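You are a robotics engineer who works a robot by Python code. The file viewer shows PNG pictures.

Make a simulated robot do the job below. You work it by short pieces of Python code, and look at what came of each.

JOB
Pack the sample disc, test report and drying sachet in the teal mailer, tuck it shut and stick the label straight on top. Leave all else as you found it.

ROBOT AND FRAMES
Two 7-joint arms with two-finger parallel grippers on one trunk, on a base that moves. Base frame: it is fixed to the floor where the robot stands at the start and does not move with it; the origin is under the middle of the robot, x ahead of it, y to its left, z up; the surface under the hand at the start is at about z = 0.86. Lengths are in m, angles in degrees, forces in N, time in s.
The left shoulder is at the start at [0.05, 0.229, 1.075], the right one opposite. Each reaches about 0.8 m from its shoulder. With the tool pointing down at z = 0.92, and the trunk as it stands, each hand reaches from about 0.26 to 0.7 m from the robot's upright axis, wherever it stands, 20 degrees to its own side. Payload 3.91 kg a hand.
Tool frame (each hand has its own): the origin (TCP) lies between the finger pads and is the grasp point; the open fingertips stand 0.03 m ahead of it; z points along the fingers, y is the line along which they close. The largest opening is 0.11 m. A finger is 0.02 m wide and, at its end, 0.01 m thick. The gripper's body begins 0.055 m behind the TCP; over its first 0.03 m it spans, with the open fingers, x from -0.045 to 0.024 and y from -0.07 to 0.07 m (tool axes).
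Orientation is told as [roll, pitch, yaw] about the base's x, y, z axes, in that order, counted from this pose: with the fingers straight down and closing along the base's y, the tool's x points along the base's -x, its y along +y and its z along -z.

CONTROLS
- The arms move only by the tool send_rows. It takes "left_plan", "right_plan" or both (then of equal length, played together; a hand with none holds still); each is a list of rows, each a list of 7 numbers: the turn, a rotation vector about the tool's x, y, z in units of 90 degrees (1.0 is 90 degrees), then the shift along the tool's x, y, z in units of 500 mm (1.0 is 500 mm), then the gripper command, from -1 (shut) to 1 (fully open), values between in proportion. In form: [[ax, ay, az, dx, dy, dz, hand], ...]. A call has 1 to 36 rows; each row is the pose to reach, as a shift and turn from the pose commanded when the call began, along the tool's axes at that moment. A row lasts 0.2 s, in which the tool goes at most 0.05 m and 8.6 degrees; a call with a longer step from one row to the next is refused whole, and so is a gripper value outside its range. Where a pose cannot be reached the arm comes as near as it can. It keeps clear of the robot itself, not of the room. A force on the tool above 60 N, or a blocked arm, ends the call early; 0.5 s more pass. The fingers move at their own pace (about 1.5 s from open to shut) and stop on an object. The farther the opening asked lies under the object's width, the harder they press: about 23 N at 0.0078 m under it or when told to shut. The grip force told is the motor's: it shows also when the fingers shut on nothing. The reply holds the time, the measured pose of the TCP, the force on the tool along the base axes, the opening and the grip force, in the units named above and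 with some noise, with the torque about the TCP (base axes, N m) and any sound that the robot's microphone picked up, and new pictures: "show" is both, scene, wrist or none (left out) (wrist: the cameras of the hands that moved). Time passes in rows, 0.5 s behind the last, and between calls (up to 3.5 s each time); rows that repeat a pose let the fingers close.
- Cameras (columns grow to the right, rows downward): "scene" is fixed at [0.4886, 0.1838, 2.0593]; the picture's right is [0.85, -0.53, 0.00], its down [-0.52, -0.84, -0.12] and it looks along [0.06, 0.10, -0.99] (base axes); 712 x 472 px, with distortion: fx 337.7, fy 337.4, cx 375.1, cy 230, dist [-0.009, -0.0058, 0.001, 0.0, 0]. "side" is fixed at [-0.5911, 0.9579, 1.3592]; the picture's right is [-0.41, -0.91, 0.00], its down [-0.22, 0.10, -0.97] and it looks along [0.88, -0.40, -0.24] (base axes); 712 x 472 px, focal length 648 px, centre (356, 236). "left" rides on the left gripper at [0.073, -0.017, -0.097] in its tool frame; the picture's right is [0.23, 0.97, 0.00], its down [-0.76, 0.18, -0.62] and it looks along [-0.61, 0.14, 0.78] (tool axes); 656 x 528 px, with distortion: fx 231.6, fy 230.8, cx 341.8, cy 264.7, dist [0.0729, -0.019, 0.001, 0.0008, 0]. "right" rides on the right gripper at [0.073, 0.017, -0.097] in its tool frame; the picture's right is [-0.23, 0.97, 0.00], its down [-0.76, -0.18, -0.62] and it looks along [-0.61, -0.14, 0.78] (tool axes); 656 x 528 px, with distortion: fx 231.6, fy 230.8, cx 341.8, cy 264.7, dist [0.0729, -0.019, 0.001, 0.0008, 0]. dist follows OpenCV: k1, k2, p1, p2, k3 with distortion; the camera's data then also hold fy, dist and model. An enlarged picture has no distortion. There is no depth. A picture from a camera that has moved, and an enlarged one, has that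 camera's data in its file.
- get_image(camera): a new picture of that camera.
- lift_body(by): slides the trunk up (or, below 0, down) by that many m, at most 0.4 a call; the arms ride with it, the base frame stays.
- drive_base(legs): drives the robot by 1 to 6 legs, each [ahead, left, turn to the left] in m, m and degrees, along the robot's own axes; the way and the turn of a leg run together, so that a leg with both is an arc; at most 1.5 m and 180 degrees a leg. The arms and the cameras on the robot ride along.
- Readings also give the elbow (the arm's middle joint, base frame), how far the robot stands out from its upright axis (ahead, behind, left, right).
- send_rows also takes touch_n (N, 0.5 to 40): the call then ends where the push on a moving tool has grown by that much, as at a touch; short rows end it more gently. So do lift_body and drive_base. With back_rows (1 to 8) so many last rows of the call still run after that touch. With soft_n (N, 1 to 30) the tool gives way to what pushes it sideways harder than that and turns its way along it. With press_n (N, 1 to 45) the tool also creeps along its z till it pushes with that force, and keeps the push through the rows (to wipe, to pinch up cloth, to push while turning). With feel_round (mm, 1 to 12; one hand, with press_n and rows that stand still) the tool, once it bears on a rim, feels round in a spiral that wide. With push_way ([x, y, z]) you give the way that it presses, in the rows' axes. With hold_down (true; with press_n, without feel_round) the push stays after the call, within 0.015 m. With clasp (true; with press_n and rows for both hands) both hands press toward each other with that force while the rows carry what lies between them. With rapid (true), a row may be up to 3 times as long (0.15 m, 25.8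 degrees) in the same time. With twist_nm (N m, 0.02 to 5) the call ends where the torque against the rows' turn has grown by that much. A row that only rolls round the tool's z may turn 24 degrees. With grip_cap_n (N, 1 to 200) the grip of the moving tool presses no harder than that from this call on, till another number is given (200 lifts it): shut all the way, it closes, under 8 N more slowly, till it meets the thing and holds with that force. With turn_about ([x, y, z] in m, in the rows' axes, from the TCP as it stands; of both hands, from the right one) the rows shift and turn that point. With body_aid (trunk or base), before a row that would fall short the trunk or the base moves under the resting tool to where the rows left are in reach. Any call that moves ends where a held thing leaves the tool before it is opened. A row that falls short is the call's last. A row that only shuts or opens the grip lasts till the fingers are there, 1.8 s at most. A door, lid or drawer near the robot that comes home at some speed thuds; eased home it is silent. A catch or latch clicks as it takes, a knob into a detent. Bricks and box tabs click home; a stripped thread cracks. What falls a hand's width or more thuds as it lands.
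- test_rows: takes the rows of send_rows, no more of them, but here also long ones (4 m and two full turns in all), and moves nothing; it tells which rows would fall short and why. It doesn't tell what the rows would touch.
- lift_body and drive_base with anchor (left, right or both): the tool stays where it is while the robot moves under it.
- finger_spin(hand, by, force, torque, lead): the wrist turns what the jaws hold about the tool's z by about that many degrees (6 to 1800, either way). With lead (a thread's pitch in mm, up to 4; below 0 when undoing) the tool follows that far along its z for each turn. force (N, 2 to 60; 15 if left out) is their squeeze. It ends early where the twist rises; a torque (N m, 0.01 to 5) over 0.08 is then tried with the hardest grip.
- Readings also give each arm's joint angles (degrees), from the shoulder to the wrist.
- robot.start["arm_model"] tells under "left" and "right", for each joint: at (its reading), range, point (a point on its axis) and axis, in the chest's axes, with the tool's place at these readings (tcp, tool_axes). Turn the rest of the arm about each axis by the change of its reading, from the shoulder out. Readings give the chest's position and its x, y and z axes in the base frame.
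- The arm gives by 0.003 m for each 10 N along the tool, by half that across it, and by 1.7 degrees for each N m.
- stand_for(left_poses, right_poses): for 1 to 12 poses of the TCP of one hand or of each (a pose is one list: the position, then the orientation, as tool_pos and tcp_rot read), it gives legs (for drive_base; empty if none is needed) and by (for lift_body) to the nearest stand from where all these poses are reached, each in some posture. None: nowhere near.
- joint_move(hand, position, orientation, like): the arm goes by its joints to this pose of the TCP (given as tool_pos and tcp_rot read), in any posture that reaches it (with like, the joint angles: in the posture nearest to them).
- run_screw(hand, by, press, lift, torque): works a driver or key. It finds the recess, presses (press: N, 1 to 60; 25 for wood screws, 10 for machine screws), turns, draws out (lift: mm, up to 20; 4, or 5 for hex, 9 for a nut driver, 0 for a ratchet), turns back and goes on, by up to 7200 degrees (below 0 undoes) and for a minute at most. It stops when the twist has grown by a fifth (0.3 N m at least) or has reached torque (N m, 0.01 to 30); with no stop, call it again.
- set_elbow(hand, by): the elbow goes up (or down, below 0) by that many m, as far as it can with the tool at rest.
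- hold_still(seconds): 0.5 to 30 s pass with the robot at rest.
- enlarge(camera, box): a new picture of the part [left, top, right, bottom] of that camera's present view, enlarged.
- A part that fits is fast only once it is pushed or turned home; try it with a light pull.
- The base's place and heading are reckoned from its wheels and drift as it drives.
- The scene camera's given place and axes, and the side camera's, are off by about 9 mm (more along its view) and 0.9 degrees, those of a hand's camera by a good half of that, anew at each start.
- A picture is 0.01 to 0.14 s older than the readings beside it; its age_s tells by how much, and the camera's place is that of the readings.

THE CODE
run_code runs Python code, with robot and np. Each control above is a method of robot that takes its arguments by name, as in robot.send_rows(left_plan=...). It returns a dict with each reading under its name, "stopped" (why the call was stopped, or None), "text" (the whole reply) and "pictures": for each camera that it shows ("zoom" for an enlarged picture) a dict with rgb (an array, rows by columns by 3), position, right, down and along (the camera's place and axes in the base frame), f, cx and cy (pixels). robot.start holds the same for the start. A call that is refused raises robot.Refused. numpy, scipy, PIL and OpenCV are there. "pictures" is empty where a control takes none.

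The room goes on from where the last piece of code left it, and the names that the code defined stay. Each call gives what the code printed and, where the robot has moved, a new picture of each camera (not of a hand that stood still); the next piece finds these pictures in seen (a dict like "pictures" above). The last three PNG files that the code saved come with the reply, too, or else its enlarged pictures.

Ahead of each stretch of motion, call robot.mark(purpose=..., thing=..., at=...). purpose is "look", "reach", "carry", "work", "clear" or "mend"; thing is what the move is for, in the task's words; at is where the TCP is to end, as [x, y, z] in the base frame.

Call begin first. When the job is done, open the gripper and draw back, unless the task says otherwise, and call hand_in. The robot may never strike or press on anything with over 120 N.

Request:
begin()

```text
The code runs in /workdir/runs/start0.
time: 0.0
left_tool_pos: [0.4116, 0.0731, 1.1041]
left_tcp_rot: [0.1, -0.1, 0.1]
left_wrist_force: [0.5, 0.7, 1.1]
left_wrist_torque: [0.02, 0.0, 0.01]
left_width: 0.1102
left_grip_force: 0.1
left_joint angles: [112.9, 24.5, -79.0, 92.9, -67.1, 108.4, -105.7]
left_elbow: [0.3173, 0.3407, 1.1883]
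right_tool_pos: [0.3735, -0.2555, 1.0169]
right_tcp_rot: [0.0, 0.0, -0.1]
right_wrist_force: [-0.4, -0.5, 0.2]
right_wrist_torque: [-0.01, 0.02, 0.0]
right_width: 0.1101
right_grip_force: 0.0
right_joint angles: [-25.3, 130.8, 37.0, 117.7, -55.4, 77.7, -134.2]
right_elbow: [0.1569, -0.4542, 1.26]
trunk travel left (down, up): [-0.295, 0.208]
robot x, y, heading: [0.0048, 0.0026, -0.0]
stands out: [0.455, 0.295, 0.403, 0.53]
chest position: [0.0002, -0.0007, 1.0751]
chest axes: [[1.0, 0.0, 0.0], [0.0, 1.0, 0.0], [0.0, 0.0, 1.0]]
at 0 s; pictures: scene, right, left, side
```

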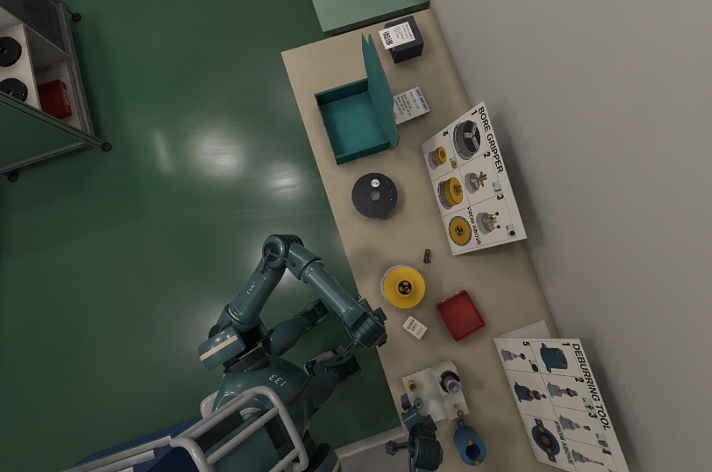

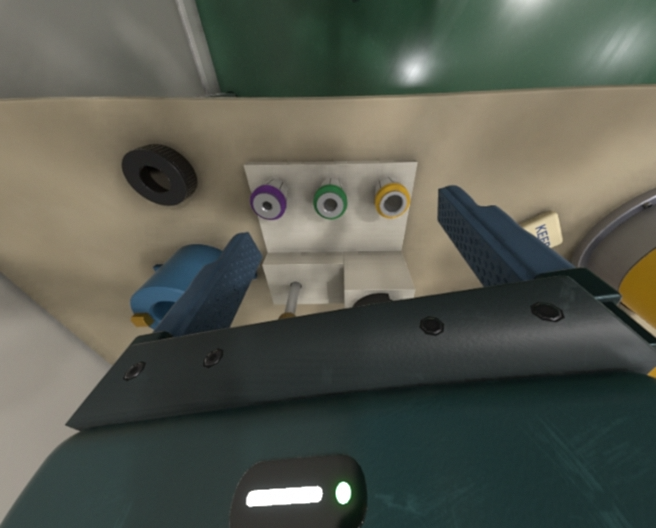

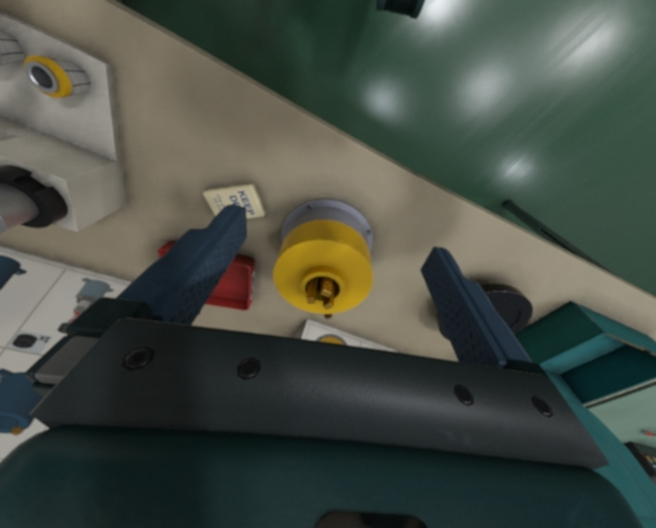

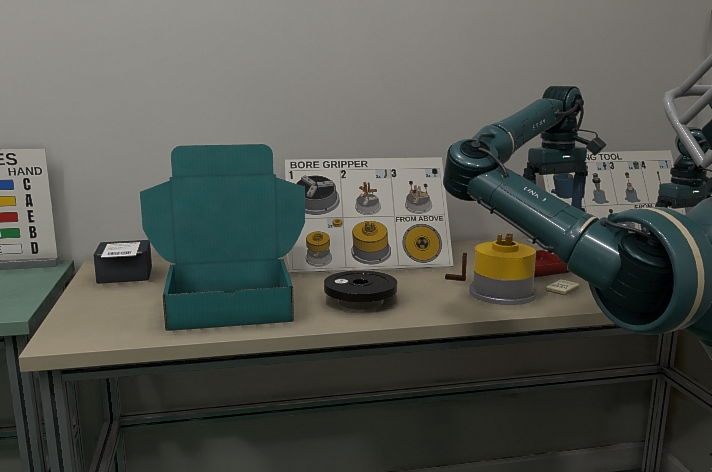

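```python
from PIL import Image
import cv2, json
def save(p,name):
    Image.fromarray(p['rgb'] if isinstance(p,dict) else p).save(name)
print(robot.start.keys())
print({k:(v if k!='rgb' else v.shape) for k,v in robot.start['pictures']['scene'].items()})
z1=robot.enlarge(camera='scene',box=[290,10,470,180])['pictures']['zoom']; save(z1,'z1.png')
z2=robot.enlarge(camera='side',box=[80,130,330,340])['pictures']['zoom']; save(z2,'z2.png')
z3=robot.enlarge(camera='scene',box=[330,160,510,350])['pictures']['zoom']; save(z3,'z3.png')
print({k:(v if k!='rgb' else v.shape) for k,v in z1.items()})
print(robot.start['arm_model'])
```

```text
dict_keys(['stopped', 'text', 'time', 'left_tool_pos', 'left_tcp_rot', 'left_wrist_force', 'left_wrist_torque', 'left_width', 'left_grip_force', 'left_joint angles', 'left_elbow', 'right_tool_pos', 'right_tcp_rot', 'right_wrist_force', 'right_wrist_torque', 'right_width', 'right_grip_force', 'right_joint angles', 'right_elbow', 'trunk travel left (down, up)', 'robot x, y, heading', 'stands out', 'chest position', 'chest axes', 'pictures', 'arm_model'])
{'position': array([0.4886, 0.1838, 2.0593]), 'right': array([ 0.8491, -0.5282,  0.    ]), 'down': array([-0.5243, -0.8427, -0.1222]), 'along': array([ 0.0646,  0.1038, -0.9925]), 'f': 337.7, 'cx': 375.1, 'cy': 230.0, 'fy': 337.4, 'dist': array([-0.009 , -0.0058,  0.001 ,  0.    ,  0.    ]), 'model': 'radial', 'age_s': 0.12, 'rgb': (472, 712, 3)}
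{'position': array([0.4886, 0.1838, 2.0593]), 'right': array([ 0.8491, -0.5282,  0.    ]), 'down': array([-0.5243, -0.8427, -0.1222]), 'along': array([ 0.0646,  0.1038, -0.9925]), 'f': 932.1, 'cx': 342.2, 'cy': 612.7, 'age_s': 0.12, 'rgb': (475, 712, 3)}
{'left': {'at': [112.86, 24.46, -78.96, 92.89, -67.05, 108.39, -105.66], 'range': [[-66.0, 170.0], [-23.0, 147.0], [-147.0, 147.0], [2.0, 144.0], [-164.0, 164.0], [-115.0, 115.0], [-172.0, 172.0]], 'point': [[0.05, 0.1646, 0.0], [0.05, 0.229, 0.0], [0.128, 0.2675, 0.0329], [0.316, 0.3395, 0.1163], [0.3578, 0.2592, 0.1541], [0.4103, 0.073, 0.2186], [0.4103, 0.0729, 0.1636]], 'axis': [[0.0, -1.0, 0.0], [-0.3885, 0.0, 0.9214], [-0.8387, -0.4141, -0.3536], [0.4544, -0.1743, -0.8736], [-0.2575, 0.9131, -0.3161], [0.9624, 0.2715, 0.0002], [-0.0003, 0.0006, 1.0]], 'slides': [False, False, False, False, False, False, False], 'tcp': [0.4104, 0.0728, 0.0286], 'tool_axes': [[-1.0, -0.0017, -0.0003], [-0.0017, 1.0, -0.0006], [0.0003, -0.0006, -1.0]]}, 'right': {'at': [-25.33, 130.83, 37.0, 117.69, -55.35, 77.7, -134.2], 'range': [[-66.0, 170.0], [-23.0, 147.0], [-147.0, 147.0], [2.0, 144.0], [-164.0, 164.0], [-115.0, 115.0], [-172.0, 172.0]], 'point': [[0.05, -0.1646, 0.0], [0.05, -0.229, 0.0], [0.076, -0.2994, 0.055], [0.155, -0.4557, 0.1846], [0.234, -0.3982, 0.1753], [0.373, -0.2554, 0.1319], [0.3731, -0.2554, 0.0769]], 'axis': [[0.0, -1.0, 0.0], [-0.9039, 0.0, 0.4278], [0.2797, -0.7567, 0.591], [-0.2855, 0.5221, 0.8037], [0.6817, 0.7, -0.2126], [-0.7165, 0.6976, -0.0004], [0.0005, 0.0, -1.0]], 'slides': [False, False, False, False, False, False, False], 'tcp': [0.3731, -0.2554, -0.0581], 'tool_axes': [[-1.0, 0.0006, -0.0005], [0.0006, 1.0, 0.0], [0.0005, 0.0, -1.0]]}}
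at 0 s; pictures: z1.png, z2.png, z3.png
```

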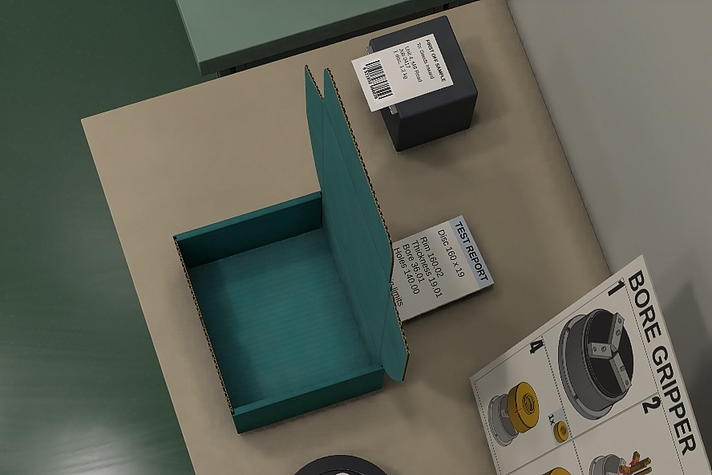

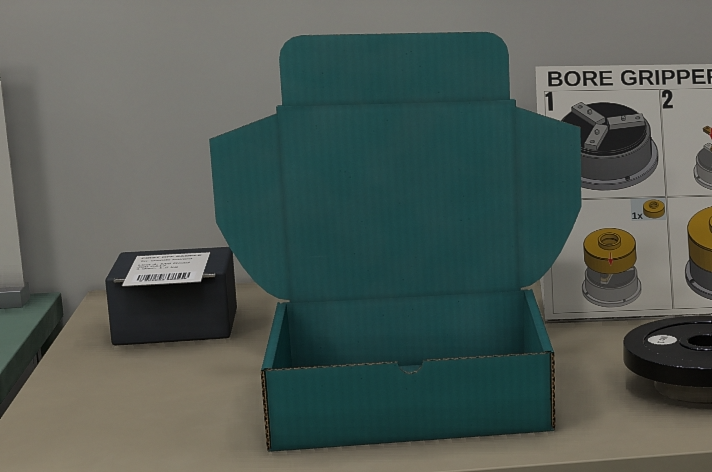

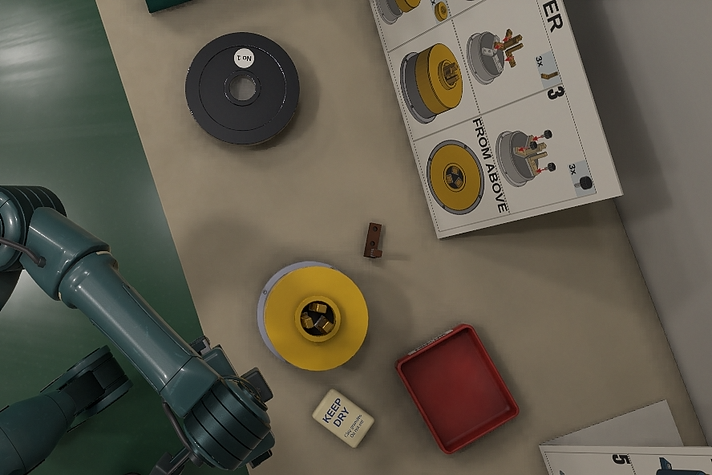

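```python
def zoom(cam,box,name):
    z=robot.enlarge(camera=cam,box=box)['pictures']['zoom']; save(z,name); return z
za=zoom('side',[310,250,410,320],'z1.png')
zb=zoom('side',[85,225,175,290],'z2.png')
zc=zoom('side',[150,245,310,340],'z3.png')
```

```text
at 0 s; pictures: z1.png, z2.png, z3.png
```

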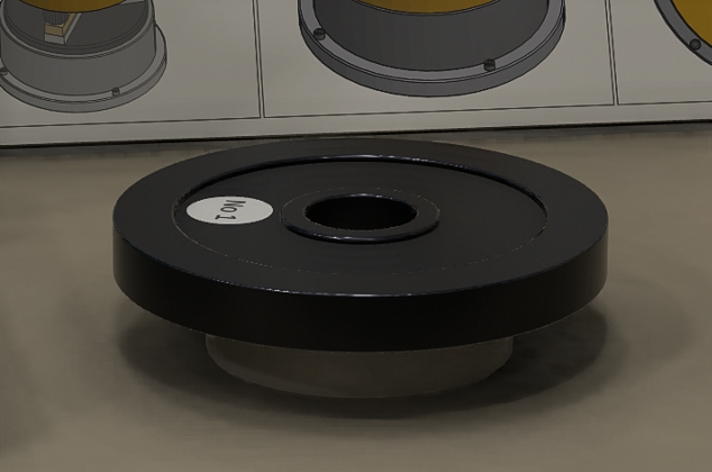

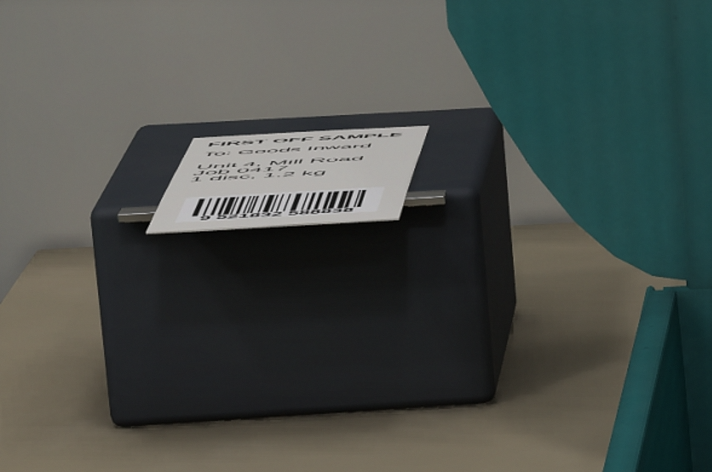

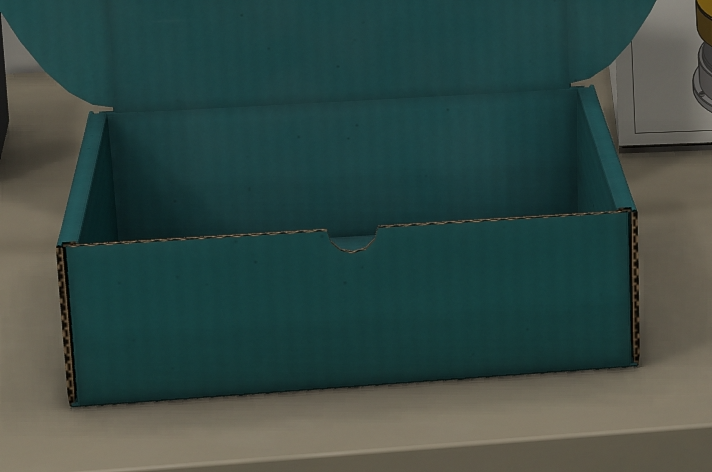

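```python
zd=zoom('scene',[305,70,425,170],'z1.png')
ze=zoom('scene',[360,10,450,70],'z2.png')
zf=zoom('scene',[370,75,460,135],'z3.png')
```

```text
at 0 s; pictures: z1.png, z2.png, z3.png
```

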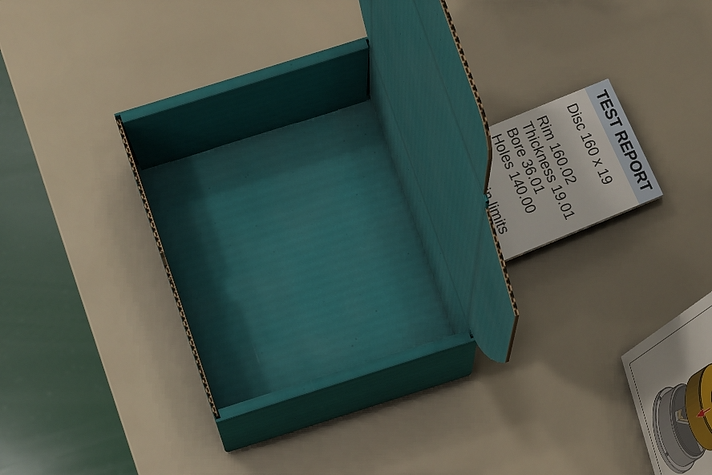

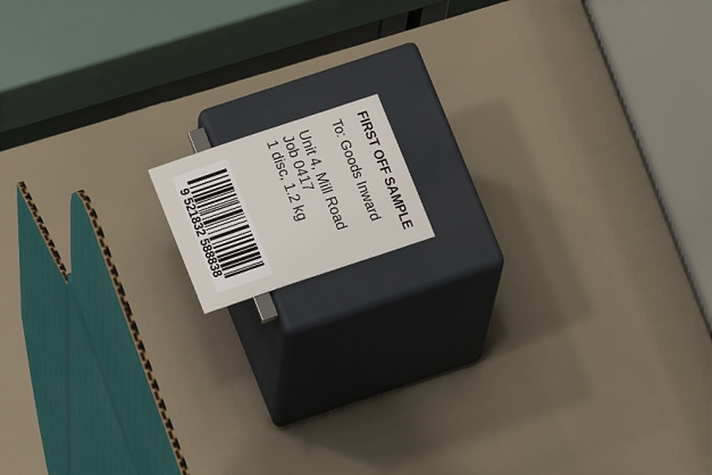

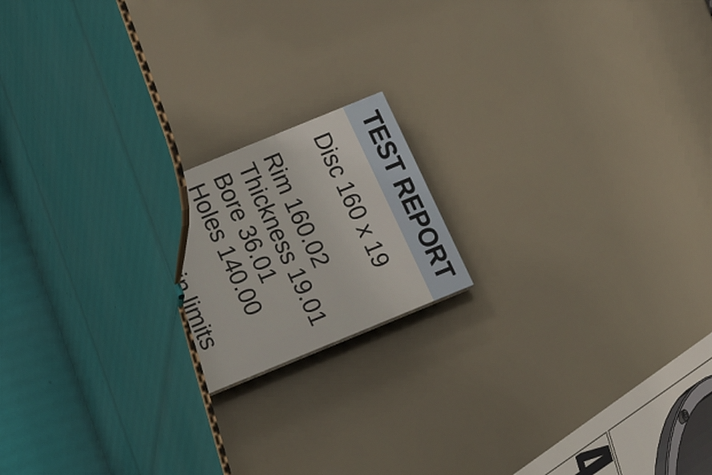

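```python
np.set_printoptions(precision=4,suppress=True,linewidth=160)
from scipy.spatial.transform import Rotation as Rot
def ray(p,uv):
    u,v=uv
    fy=p.get('fy',p['f'])
    if 'dist' in p and p['dist'] is not None:
        K=np.array([[p['f'],0,p['cx']],[0,fy,p['cy']],[0,0,1]])
        x,y=cv2.undistortPointsIter(np.array([[[u,v]]],float),K,np.array(p['dist'],float),None,None,(cv2.TERM_CRITERIA_COUNT|cv2.TERM_CRITERIA_EPS,100,1e-9))[0,0]
    else:
        x=(u-p['cx'])/p['f']; y=(v-p['cy'])/fy
    d=x*np.array(p['right'])+y*np.array(p['down'])+np.array(p['along'])
    return np.array(p['position'],float),d/np.linalg.norm(d)
def onz(p,uv,z):
    o,d=ray(p,uv); return o+d*(z-o[2])/d[2]
def tri(*obs):
    A=np.zeros((3,3));b=np.zeros(3);R=[]
    for p,uv in obs:
        o,d=ray(p,uv);M=np.eye(3)-np.outer(d,d);A+=M;b+=M@o;R.append((o,M))
    X=np.linalg.solve(A,b)
    return X,[round(float(np.linalg.norm(M@(X-o))),4) for o,M in R]
def proj(p,X):
    X=np.atleast_2d(X)-np.array(p['position'])
    c=np.stack([X@np.array(p['right']),X@np.array(p['down']),X@np.array(p['along'])],1)
    K=np.array([[p['f'],0,p['cx']],[0,p.get('fy',p['f']),p['cy']],[0,0,1]])
    d=np.array(p['dist'],float) if 'dist' in p and p['dist'] is not None else np.zeros(5)
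    return cv2.projectPoints(c,np.zeros(3),np.zeros(3),K,d)[0][:,0]
pairs={'FLt':((116,114),(57,245)),'FRt':((218,420),(636,209)),'BLt':((367,38),(90,112)),'BRt':((475,340),(594,86)),'FRb':((227,452),(638,366))}
for k,(a,b) in pairs.items(): print(k,*tri((zd,a),(zc,b)))
for k,(a,b) in {'lab FL':((148,169),(146,234)),'lab FR':((205,314),(399,219)),'lab BL':((378,94),(193,138)),'lab BR':((435,237),(429,125)),'disp FRb':((277,426),(494,402))}.items(): print(k,*tri((ze,a),(zb,b)))
print('disc',*tri((z3,(242,88)),(za,(360,212))))
sc=robot.start['pictures']['scene'];sd=robot.start['pictures']['side']
print('table corner',*tri((z1,(81,120)),(sd,(19,358))))
print('sachet',*tri((z3,(343,418)),(sd,(562,286))))
for uv in [(382,92),(473,285),(211,392),(186,170)]: print('rep',onz(zf,uv,0.865))
for uv in [(334,388),(375,420),(355,448),(312,415)]: print('sachet',onz(z3,uv,0.87))
for uv in [(281,52),(320,182),(358,305),(402,430)]: print('edge',onz(sc,uv,0.86))
zg=zoom('side',[520,250,600,310],'z1.png')
zh=zoom('scene',[385,300,455,350],'z2.png')
zi=zoom('scene',[335,165,420,225],'z3.png')
```

```text
FLt [0.6325 0.8159 0.9498] [0.0031, 0.0031]
FRt [0.575  0.575  0.9503] [0.0039, 0.0039]
BLt [0.822  0.771  0.9509] [0.0006, 0.0006]
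BRt [0.7652 0.5302 0.9509] [0.0014, 0.0014]
FRb [0.5737 0.5762 0.8764] [0.0037, 0.0037]
lab FL [0.9514 0.9052 0.9495] [0.0, 0.0]
lab FR [0.9354 0.8304 0.9497] [0.0002, 0.0002]
lab BL [1.0619 0.8823 0.9506] [0.0018, 0.0018]
lab BR [1.0453 0.8077 0.9512] [0.0017, 0.0017]
disp FRb [0.9628 0.8039 0.8772] [0.0004, 0.0004]
disc [0.6233 0.4041 0.9226] [0.0025, 0.0025]
table corner [0.6204 1.0706 0.8724] [0.0041, 0.0041]
sachet [ 0.5029 -0.0483  0.8862] [0.0016, 0.0016]
rep [0.9932 0.686  0.865 ]
rep [0.9771 0.581  0.865 ]
rep [0.8427 0.6018 0.865 ]
rep [0.8921 0.7021 0.865 ]
sachet [ 0.5153 -0.0097  0.87  ]
sachet [ 0.54   -0.0757  0.87  ]
sachet [ 0.4965 -0.0925  0.87  ]
sachet [ 0.47   -0.0243  0.87  ]
edge [0.6243 1.0873 0.86  ]
edge [0.4894 0.5651 0.86  ]
edge [0.377  0.1171 0.86  ]
edge [ 0.287  -0.3105  0.86  ]
at 0 s; pictures: z1.png, z2.png, z3.png
```

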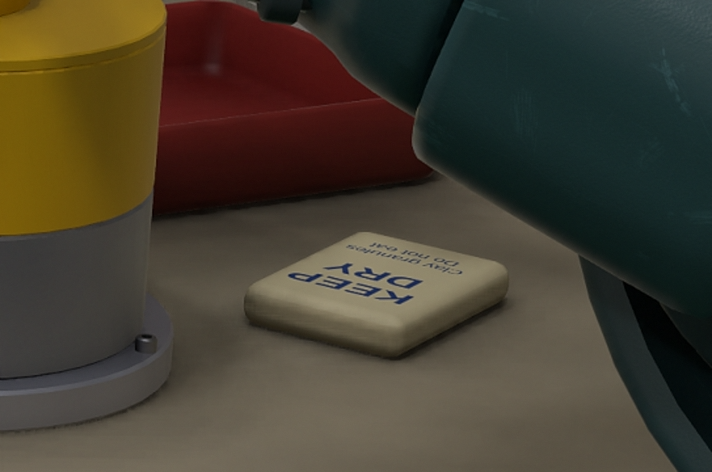

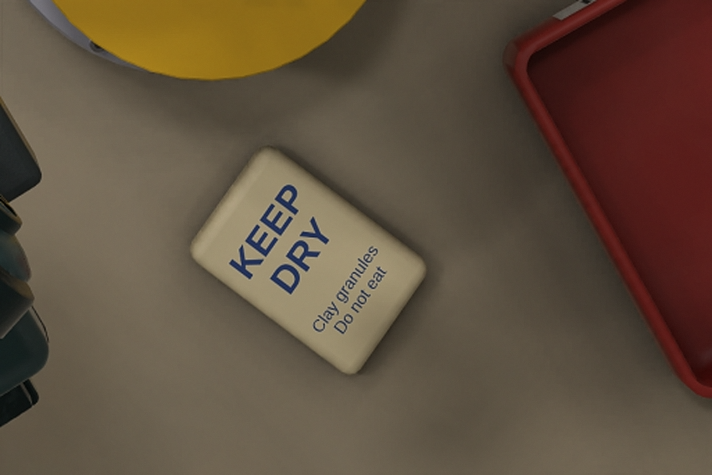

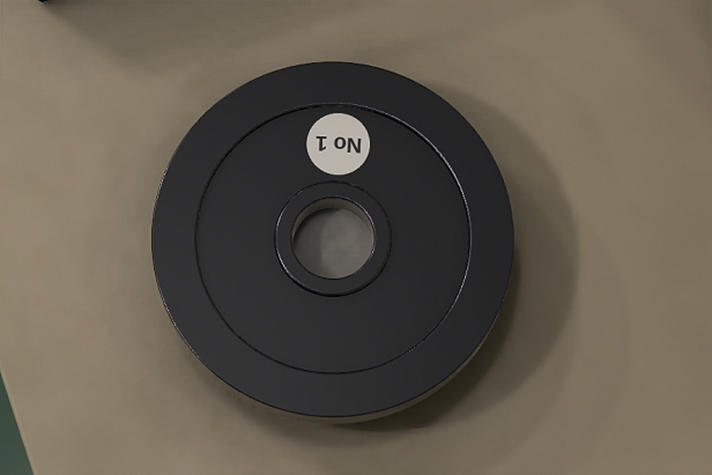

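```python
zj=zoom('scene',[392,98,440,130],'z1.png')
zk=zoom('scene',[150,220,480,470],'z2.png')
zl=zoom('side',[300,230,712,472],'z3.png')
TH=np.radians(-13.4)
U=np.array([np.cos(TH),np.sin(TH),0]);V=np.array([-np.sin(TH),np.cos(TH),0]);Z=np.array([0,0,1.])
B=np.stack([U,V,Z],1)
def tob(X): return np.asarray(X)@B
def frb(X): return np.asarray(X)@B.T
for k,(a,b) in {'wingL tip':((307,66),(209,139)),'lid TL':((324,99),(277,107)),'lid TR':((390,285),(516,100)),'wingR tip':((409,352),(580,126)),'wingR c2':((403,380),(581,205)),'tuck TL':((329,69),(297,36)),'tuck TR':((392,245),(492,32))}.items():
    X,e=tri((z1,a),(z2,b));print(k,tob(X),e)
for k,(a,b) in {'poster BL':((421,144),(290,271)),'poster BR':((453,255),(453,266)),'poster TL':((484,101),(285,159)),'poster TR':((526,238),(442,157))}.items():
    X,e=tri((sc,a),(sd,b));print(k,tob(X),e)
for k,(a,b) in pairs.items(): print(k,tob(tri((zd,a),(zc,b))[0]))
print(robot.stand_for(left_poses=[[0.91,0.64,0.89,0,0,-9]]))
print(robot.stand_for(right_poses=[[0.91,0.64,0.89,0,0,-9]]))
```

```text
wingL tip [0.6255 0.9917 1.1131] [0.0008, 0.0008]
lid TL [0.6248 0.9278 1.1421] [0.0003, 0.0003]
lid TR [0.6231 0.7046 1.1439] [0.0024, 0.0024]
wingR tip [0.6242 0.6415 1.1156] [0.0015, 0.0015]
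wingR c2 [0.6231 0.6421 1.0356] [0.0013, 0.0013]
tuck TL [0.6251 0.9069 1.2101] [0.0019, 0.0019]
tuck TR [0.6261 0.7202 1.2074] [0.0034, 0.0034]
poster BL [0.7347 0.6711 0.8867] [0.0028, 0.0028]
poster BR [0.7072 0.259  0.8836] [0.0015, 0.0015]
poster TL [0.8865 0.6588 1.1413] [0.0028, 0.0028]
poster TR [0.8529 0.2476 1.1421] [0.0, 0.0]
FLt [0.4262 0.9403 0.9498]
FRt [0.4261 0.6926 0.9503]
BLt [0.6209 0.9405 0.9509]
BRt [0.6215 0.6931 0.9509]
FRb [0.4245 0.6934 0.8764]
{'stopped': None, 'text': 'legs: [[0.3, 0.375, 0.0], [0.0, 0.0, -15.0]]\nby: 0.0', 'legs': [[0.3, 0.375, 0.0], [0.0, 0.0, -15.0]], 'by': 0.0, 'pictures': {}}
{'stopped': None, 'text': 'legs: [[0.375, 0.75, 0.0]]\nby: 0.0', 'legs': [[0.375, 0.75, 0.0]], 'by': 0.0, 'pictures': {}}
at 0 s; pictures: scene, side, z1.png, z2.png, z3.png
```

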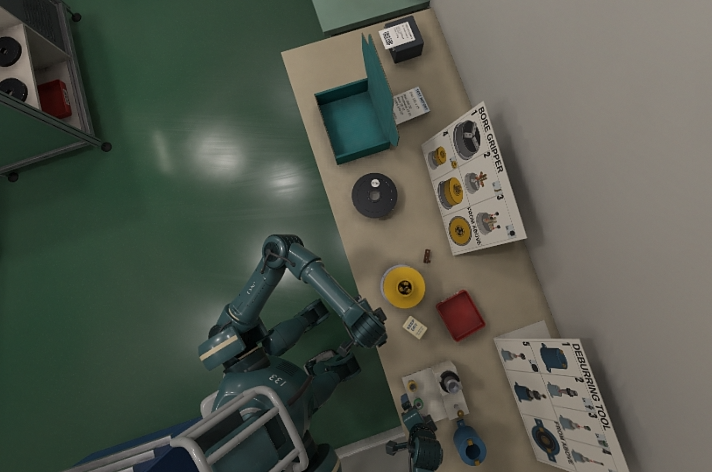

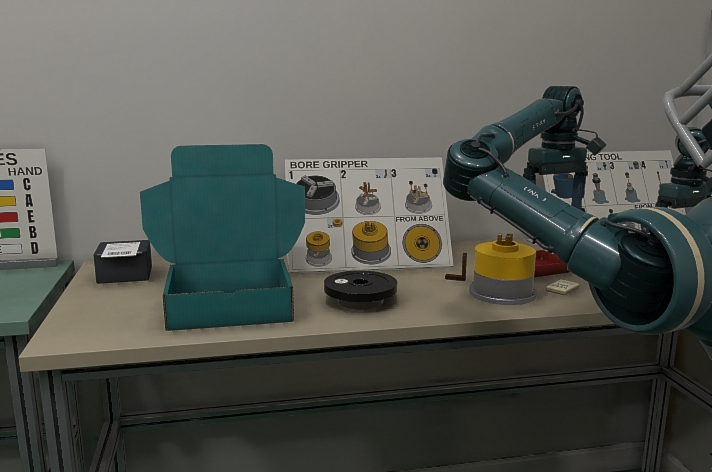

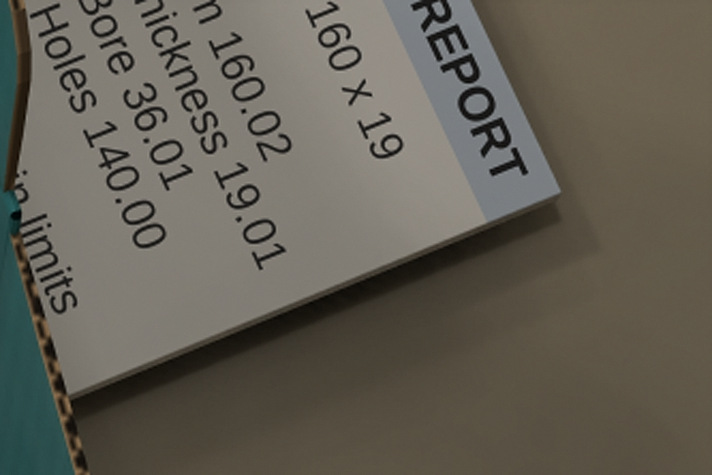

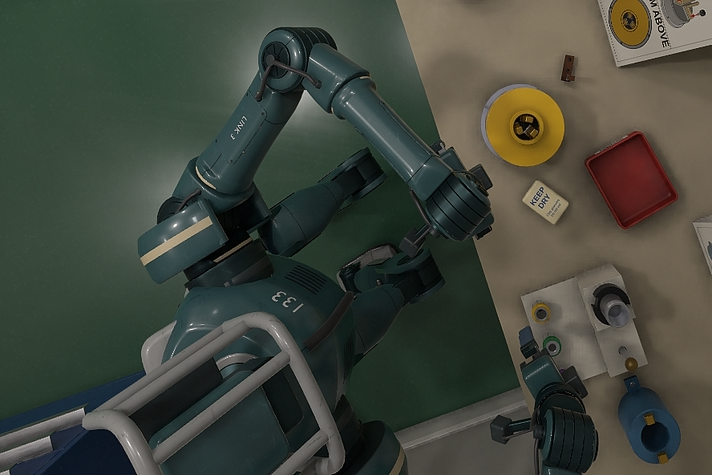

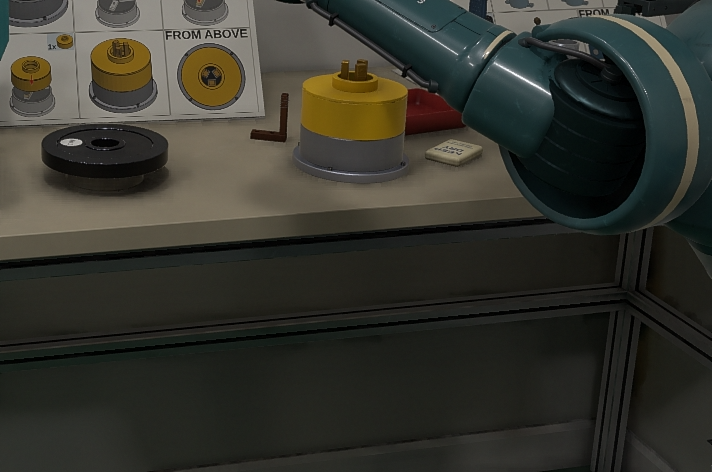

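```python
def avgzoom(cam,box,n=4):
    zs=[robot.enlarge(camera=cam,box=box)['pictures']['zoom'] for i in range(n)]
    z=dict(zs[0]); z['f32']=np.mean([q['rgb'].astype(np.float32) for q in zs],0); z['rgb']=z['f32'].round().astype(np.uint8); return z
def stretch(a,lo,hi): return (np.clip((a.astype(np.float32)-lo)/(hi-lo),0,1)*255).astype(np.uint8)
zm=avgzoom('scene',[385,80,455,135]); save(stretch(zm['f32'],10,130),'z1.png')
zn=avgzoom('left',[170,150,400,330],2); save(zn,'z2.png')
zo=avgzoom('right',[480,170,620,280],2); save(zo,'z3.png')
for z in (0.91,0.9226): print(np.linalg.norm(onz(zi,(151,238),z)-onz(zi,(514,238),z)))
for z in (0.876,0.88,0.892): 
    a,b,c,d=[tob(onz(zf,uv,z)) for uv in [(382,92),(473,285),(211,391),(186,170)]];print(z,a,b,c,d,np.linalg.norm(a-b))
```

```text
0.15981312443212106
0.15806106198728959
0.876 [0.8037 0.8919 0.876 ] [0.8123 0.787  0.876 ] [0.6782 0.7767 0.876 ] [0.7026 0.8842 0.876 ] 0.10519231424720121
0.88 [0.8025 0.8898 0.88  ] [0.811  0.7854 0.88  ] [0.6774 0.775  0.88  ] [0.7017 0.8822 0.88  ] 0.10483672457679742
0.892 [0.7987 0.8838 0.892 ] [0.8072 0.7803 0.892 ] [0.6749 0.7701 0.892 ] [0.699  0.8762 0.892 ] 0.10376995556558599
at 0 s; pictures: z1.png, z2.png, z3.png
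```

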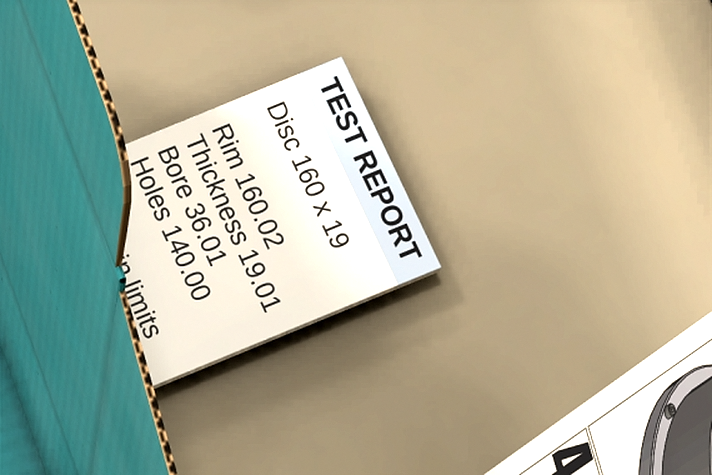

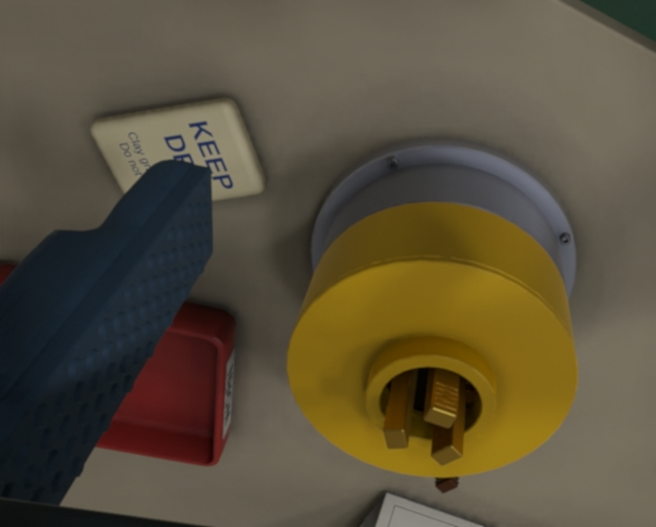

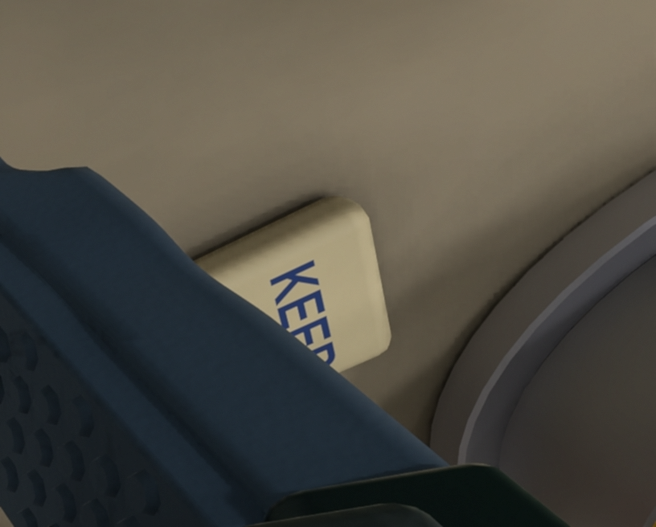

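```python
p1=avgzoom('scene',[370,250,490,350],2); save(p1,'z1.png')
p2=avgzoom('scene',[380,345,500,445],2); save(p2,'z2.png')
p3=avgzoom('side',[435,220,585,315],2); save(p3,'z3.png')
```

```text
at 0 s; pictures: z1.png, z2.png, z3.png
```

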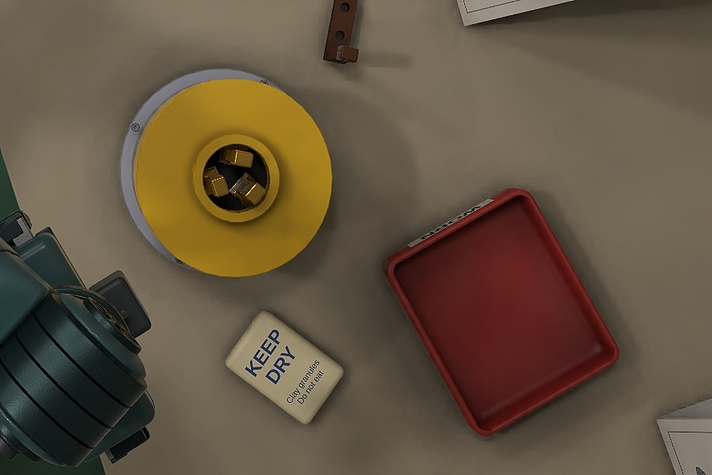

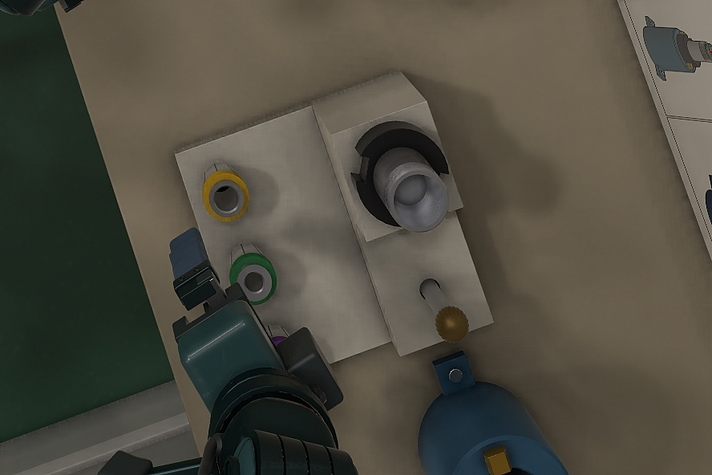

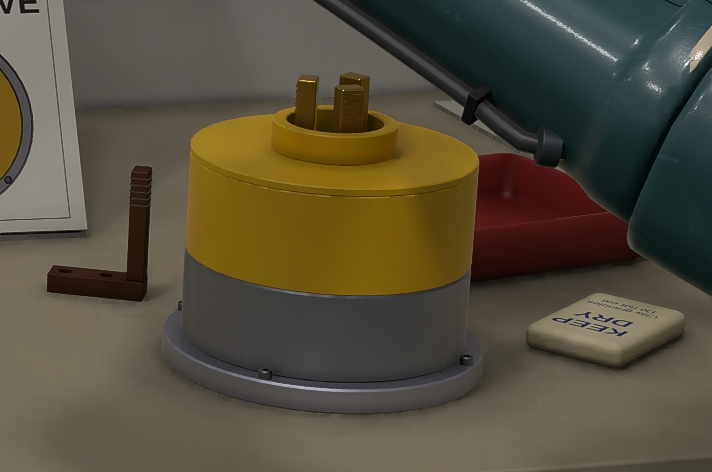

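```python
p4=avgzoom('left',[0,0,260,260],2); save(p4,'z1.png')
p5=avgzoom('right',[220,140,450,325],2); save(p5,'z2.png')
p6=avgzoom('left',[470,260,656,440],2); save(p6,'z3.png')
```

```text
at 0 s; pictures: z1.png, z2.png, z3.png
```

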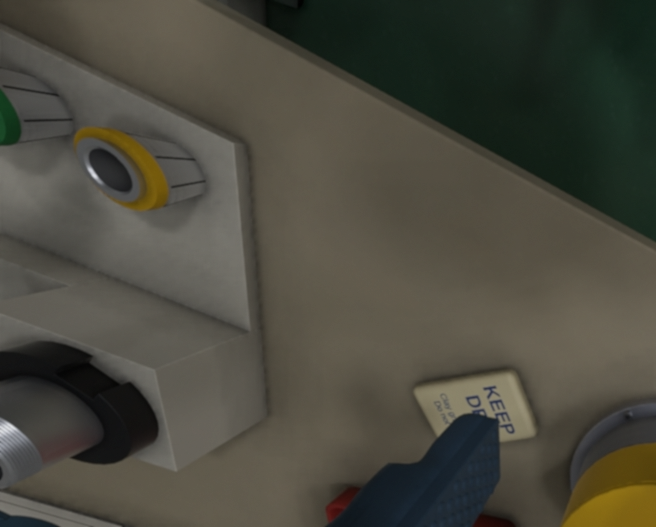

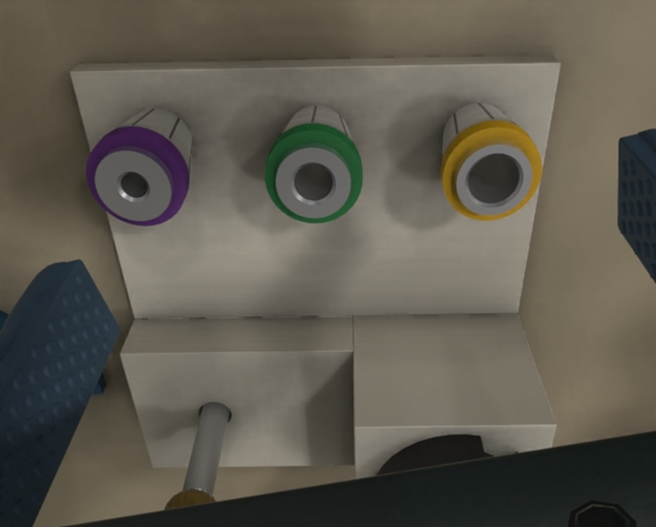

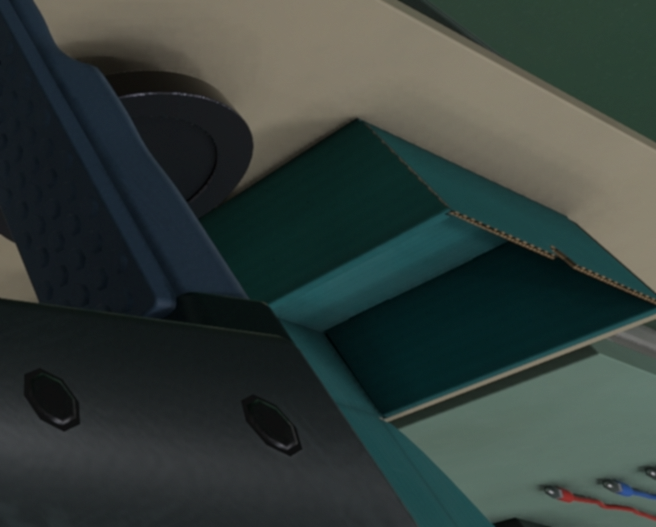

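```python
p7=avgzoom('side',[490,75,712,225],2); save(stretch(p7['f32'],0,150),'z1.png')
p8=avgzoom('scene',[370,385,480,472],2); save(stretch(p8['f32'],0,150),'z2.png')
p9=avgzoom('scene',[320,285,410,365],2); save(stretch(p9['f32'],0,150),'z3.png')
```

```text
at 0 s; pictures: z1.png, z2.png, z3.png
```

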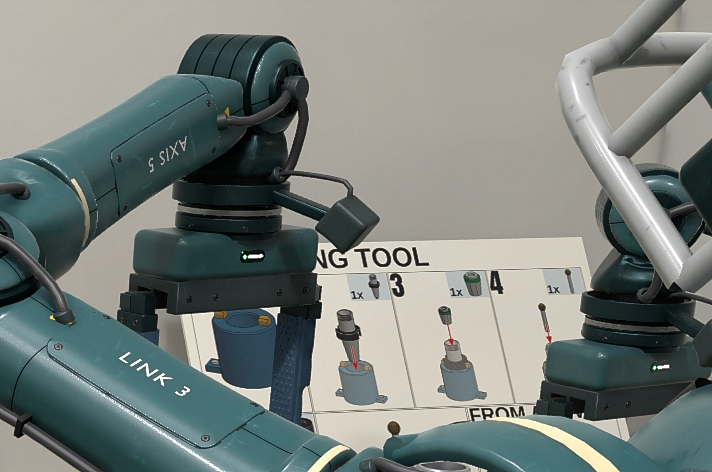

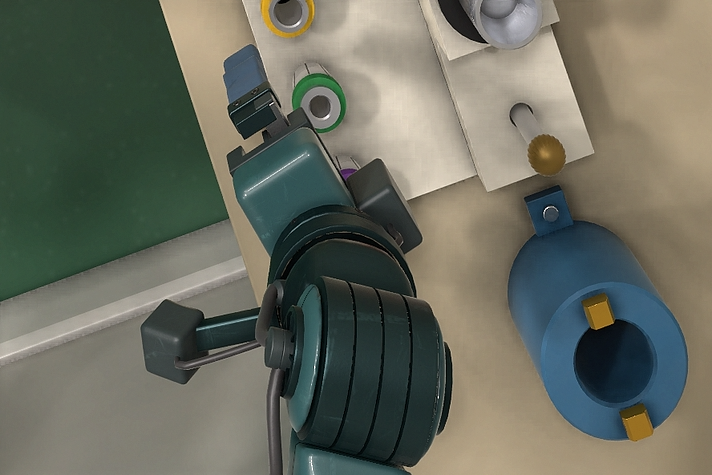

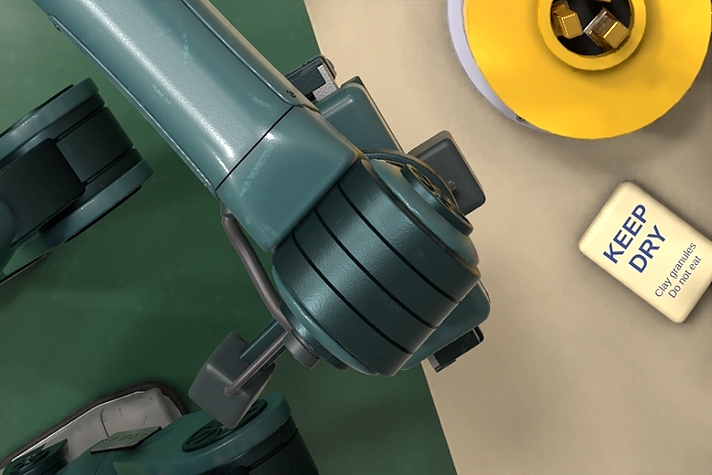

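```python
from scipy.optimize import least_squares
CAMS=['scene','side','left','right']
SIG={'scene':(np.radians(0.6),[0.006,0.006,0.012]),'side':(np.radians(0.6),[0.006,0.006,0.012]),'left':(np.radians(0.35),[0.003,0.003,0.005]),'right':(np.radians(0.35),[0.003,0.003,0.005])}
COR={c:np.zeros(6) for c in CAMS}
DR={0:np.zeros(3)}   # per stand: true = Rz(d2)(X-PIV)+PIV+d01
PIV=np.array([0.7,0.67,0])
def drift(st,DR_=None):
    d=(DR_ or DR)[st]; R=Rot.from_rotvec([0,0,d[2]]).as_matrix(); return R,PIV-R@PIV+np.array([d[0],d[1],0])
def fix(p,cam,st=0,COR_=None,DR_=None):
    c=(COR_ or COR)[cam]; R=np.stack([p['right'],p['down'],p['along']],1)
    pos=np.array(p['position'])+R@c[3:]; R=R@Rot.from_rotvec(c[:3]).as_matrix()
    if cam in('left','right') and st:
        Rd,t=drift(st,DR_); pos=Rd@pos+t; R=Rd@R
    q={k:v for k,v in p.items()}; q.update(position=pos,right=R[:,0],down=R[:,1],along=R[:,2]); return q
OBS=[]
def ob(p,cam,d,st=0,s=1.5):
    for k,uv in d.items(): OBS.append((k,p,cam,st,np.array(uv,float),s))
ob(p1,'scene',{'scr1':(135,127),'scr2':(178,260),'scr0':(264,82),'Ltop':(349,55),'postBL':(464,26)})
ob(p3,'side',{'scr1':(265,371),'scr2':(467,356),'Ltop':(142,167),'postBL':(87,231)}); OBS.pop()
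ob(zn,'left',{'scr1':(565,238),'scr2':(392,162),'Ltop':(447,486)})
ob(p2,'scene',{'plate':(175,154),'ybush':(226,197),'gbush':(255,282),'blkA':(332,134),'blkB':(426,101),'blkC':(313,106),'blkD':(367,241),'lowA':(400,356),'lowB':(493,322)})
ob(p4,'left',{'plate':(235,142),'ybush':(110,170),'blkA':(156,369),'blkB':(175,470),'blkC':(250,331)})
ob(p5,'right',{'plate':(560,63),'ybush':(494,179),'gbush':(314,183),'blkA':(556,425),'blkC':(519,313),'blkD':(355,427),'lowA':(121,353),'lowB':(153,467)})
ob(p6,'left',{'FRb':(358,119),'FRt':(446,209),'BRt':(270,305)},s=2.5)
ob(zd,'scene',{k:a for k,(a,b) in pairs.items()}); ob(zc,'side',{k:b for k,(a,b) in pairs.items()},s=2.5)
ob(ze,'scene',{'labFL':(148,169),'labFR':(205,314),'labBL':(378,94),'labBR':(435,237)})
ob(zb,'side',{'labFL':(146,234),'labFR':(399,219),'labBL':(193,138),'labBR':(429,125)})
ob(zh,'scene',{'Ktop':(230,263)}); ob(zg,'side',{'Ktop':(414,298)},s=2.5); ob(zn,'left',{'Ktop':(206,122)}); ob(zo,'right',{'Ktop':(314,261)})
ob(z1,'scene',{'wLt':(307,66),'wRt':(409,352),'wRc':(403,380)}); ob(z2,'side',{'wLt':(209,139),'wRt':(580,126),'wRc':(581,205)})
ob(zi,'scene',{'disc':(333,238)}); ob(za,'side',{'disc':(360,212)})
PTS={}
def ba(extra=None,verbose=True):
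    names=sorted({o[0] for o in OBS if sum(q[0]==o[0] for q in OBS)>1})
    obs=[o for o in OBS if o[0] in names]
    sts=sorted({o[3] for o in obs}-{0})
    for s in sts: DR.setdefault(s,np.zeros(3))
    X0=[tri(*[(fix(o[1],o[2],o[3]),o[4]) for o in obs if o[0]==n])[0] for n in names]
    groups={}
    for o in obs: groups.setdefault(id(o[1]),[]).append(o)
    def unpack(x):
        C={c:x[6*i:6*i+6] for i,c in enumerate(CAMS)}; D={0:np.zeros(3)}
        for i,s in enumerate(sts): D[s]=x[24+3*i:27+3*i]
        P=dict(zip(names,x[24+3*len(sts):].reshape(-1,3))); return C,D,P
    def res(x):
        C,D,P=unpack(x); r=[]
        for g in groups.values():
            q=fix(g[0][1],g[0][2],g[0][3],C,D)
            uv=proj(q,np.array([P[o[0]] for o in g]))
            r+=[(uv[i]-o[4])/o[5] for i,o in enumerate(g)]
        for c in CAMS: r+=[C[c][:3]/SIG[c][0],C[c][3:]/np.array(SIG[c][1])]
        for s in sts: r.append(D[s]/np.array([0.02,0.02,0.02]))
        if extra: r.append(np.array(extra(C,D,P)))
        return np.concatenate(r)
    x0=np.concatenate([COR[c] for c in CAMS]+[DR[s] for s in sts]+X0)
    S=least_squares(res,x0,loss='soft_l1',x_scale=0.01)
    C,D,P=unpack(S.x); COR.update(C); DR.update(D); PTS.update(P)
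    if verbose:
        for c in CAMS: print(c,np.degrees(C[c][:3]),C[c][3:])
        print('drift',D,'cost',S.cost)
        for o in obs:
            e=proj(fix(o[1],o[2],o[3]),P[o[0]])[0]-o[4]
            if np.linalg.norm(e)>2*o[5]: print('  resid',o[0],o[2],o[3],e)
ba()
for k,v in PTS.items(): print(k,v,tob(v))
print(robot.start['pictures']['left']['position'],p4['position'],zn['position'],p6['position'])
fl=avgzoom('left',[180,170,480,330],2); save(stretch(fl['f32'],0,160),'z1.png')
fr=avgzoom('right',[200,160,500,320],2); save(stretch(fr['f32'],0,160),'z2.png')
def toolR(rpy): return Rot.from_euler('xyz',rpy,degrees=True).as_matrix()@np.diag([-1.,1,-1])
for h,p in(('left',fl),('right',fr)):
    R=toolR([0,0,0]); P=np.array(robot.start[h+'_tool_pos'])
    T=np.array([[x,y,0.03] for y in(-0.055,0.055) for x in(0.01,-0.01)])@R.T+P
    print(h,proj(p,T),proj(fix(p,h),T))
```

```text
scene [-0.3002  0.4514 -0.8458] [-0.0026  0.0029 -0.0036]
side [-0.4297  0.1362  0.0111] [-0.0018 -0.0017  0.0028]
left [ 0.1966  0.024  -0.0488] [ 0.0012 -0.0025  0.0001]
right [-0.0544 -0.0149  0.2685] [-0.0003  0.0033  0.0026]
drift {0: array([0., 0., 0.])} cost 69.01904935100617
  resid BRt left 0 [-94.485   48.0864]
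  resid Ktop side 0 [-12.1775   0.17  ]
BLt [0.8188 0.7688 0.9421] [0.6183 0.9376 0.9421]
BRt [0.7652 0.5274 0.9404] [0.6221 0.6904 0.9404]
FLt [0.6276 0.8126 0.9419] [0.4222 0.9359 0.9419]
FRb [0.5732 0.5714 0.8669] [0.4251 0.6887 0.8669]
FRt [0.5742 0.5706 0.9407] [0.4263 0.6881 0.9407]
Ktop [ 0.4852 -0.0485  0.8775] [0.4832 0.0653 0.8775]
Ltop [0.6614 0.1078 0.932 ] [0.6184 0.2582 0.932 ]
blkA [ 0.4878 -0.2037  0.9422] [ 0.5217 -0.0851  0.9422]
blkB [ 0.5541 -0.2188  0.9433] [ 0.5897 -0.0844  0.9433]
blkC [ 0.4867 -0.2031  0.8739] [ 0.5205 -0.0848  0.8739]
blkD [ 0.4715 -0.2745  0.9425] [ 0.5223 -0.1578  0.9425]
disc [0.626  0.3985 0.9114] [0.5166 0.5327 0.9114]
gbush [ 0.3905 -0.2691  0.9121] [ 0.4422 -0.1712  0.9121]
labBL [1.0578 0.8814 0.9422] [0.8247 1.1025 0.9422]
labBR [1.0427 0.8069 0.9422] [0.8273 1.0266 0.9422]
labFL [0.9462 0.9034 0.9413] [0.7111 1.0981 0.9413]
labFR [0.9317 0.8289 0.9411] [0.7142 1.0222 0.9411]
lowA [ 0.4498 -0.3683  0.8984] [ 0.5229 -0.254   0.8984]
lowB [ 0.5172 -0.3832  0.8991] [ 0.5919 -0.2529  0.8991]
plate [ 0.3847 -0.1809  0.8719] [ 0.4162 -0.0868  0.8719]
scr1 [0.5073 0.1404 0.8789] [0.4609 0.2542 0.8789]
scr2 [0.4849 0.0429 0.8793] [0.4618 0.1541 0.8793]
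wLt [0.8332 0.8183 1.1052] [0.6208 0.9891 1.1052]
wRc [0.7561 0.477  1.0253] [0.6249 0.6392 1.0253]
wRt [0.7565 0.4767 1.1056] [0.6254 0.6391 1.1056]
ybush [ 0.4028 -0.2124  0.9121] [ 0.4411 -0.1132  0.9121]
[0.3372 0.0558 1.2002] [0.3372 0.0558 1.2002] [0.3372 0.0558 1.2002] [0.3372 0.0558 1.2002]
left [[152.0653 153.5886]
 [152.5962 220.311 ]
 [549.5616 237.5628]
 [519.8772 291.4508]] [[147.0524 164.8635]
 [147.8628 230.7661]
 [545.1191 248.1766]
 [515.7574 301.4029]]
right [[111.0646 255.0494]
 [140.9636 309.041 ]
 [506.4176 170.6613]
 [506.4025 237.4969]] [[108.35   242.6638]
 [139.2118 298.3948]
 [510.998  153.1059]
 [510.8447 222.5769]]
at 0 s; pictures: z1.png, z2.png
```

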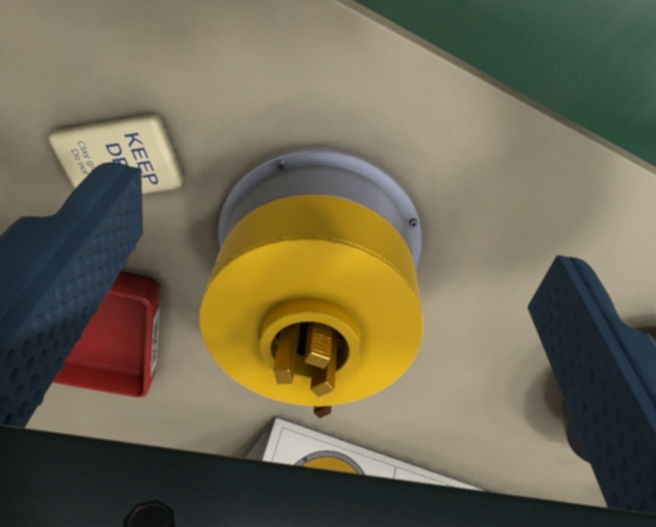

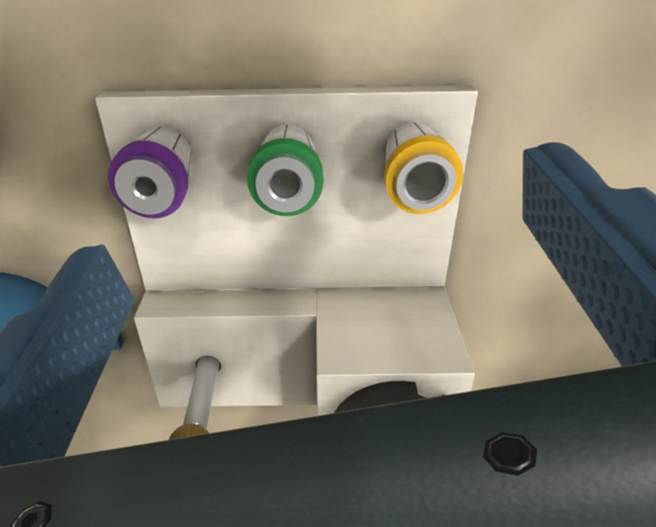

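```python
tiles=[];SCZ={}
for h,pts in (('left',[(138,358),(248,368),(463,395),(542,406)]),('right',[(133,371),(213,357),(432,326),(547,312)])):
    row=[]
    for i,(u,v) in enumerate(pts):
        z=avgzoom(h,[u-50,v-40,u+50,v+40],1); SCZ[h,i]=z
        im=stretch(z['f32'],0,110)[144:384,198:458].copy()
        for k in range(0,260,20): cv2.line(im,(k,0),(k,5 if k%100 else 12),(255,255,0),1)
        for k in range(0,240,20): cv2.line(im,(0,k),(5 if k%100 else 12,k),(255,255,0),1)
        row.append(im)
    tiles.append(np.hstack(row))
save(np.vstack(tiles),'z1.png'); print(z['rgb'].shape)
```

```text
(527, 656, 3)
at 0 s; pictures: z1.png
```

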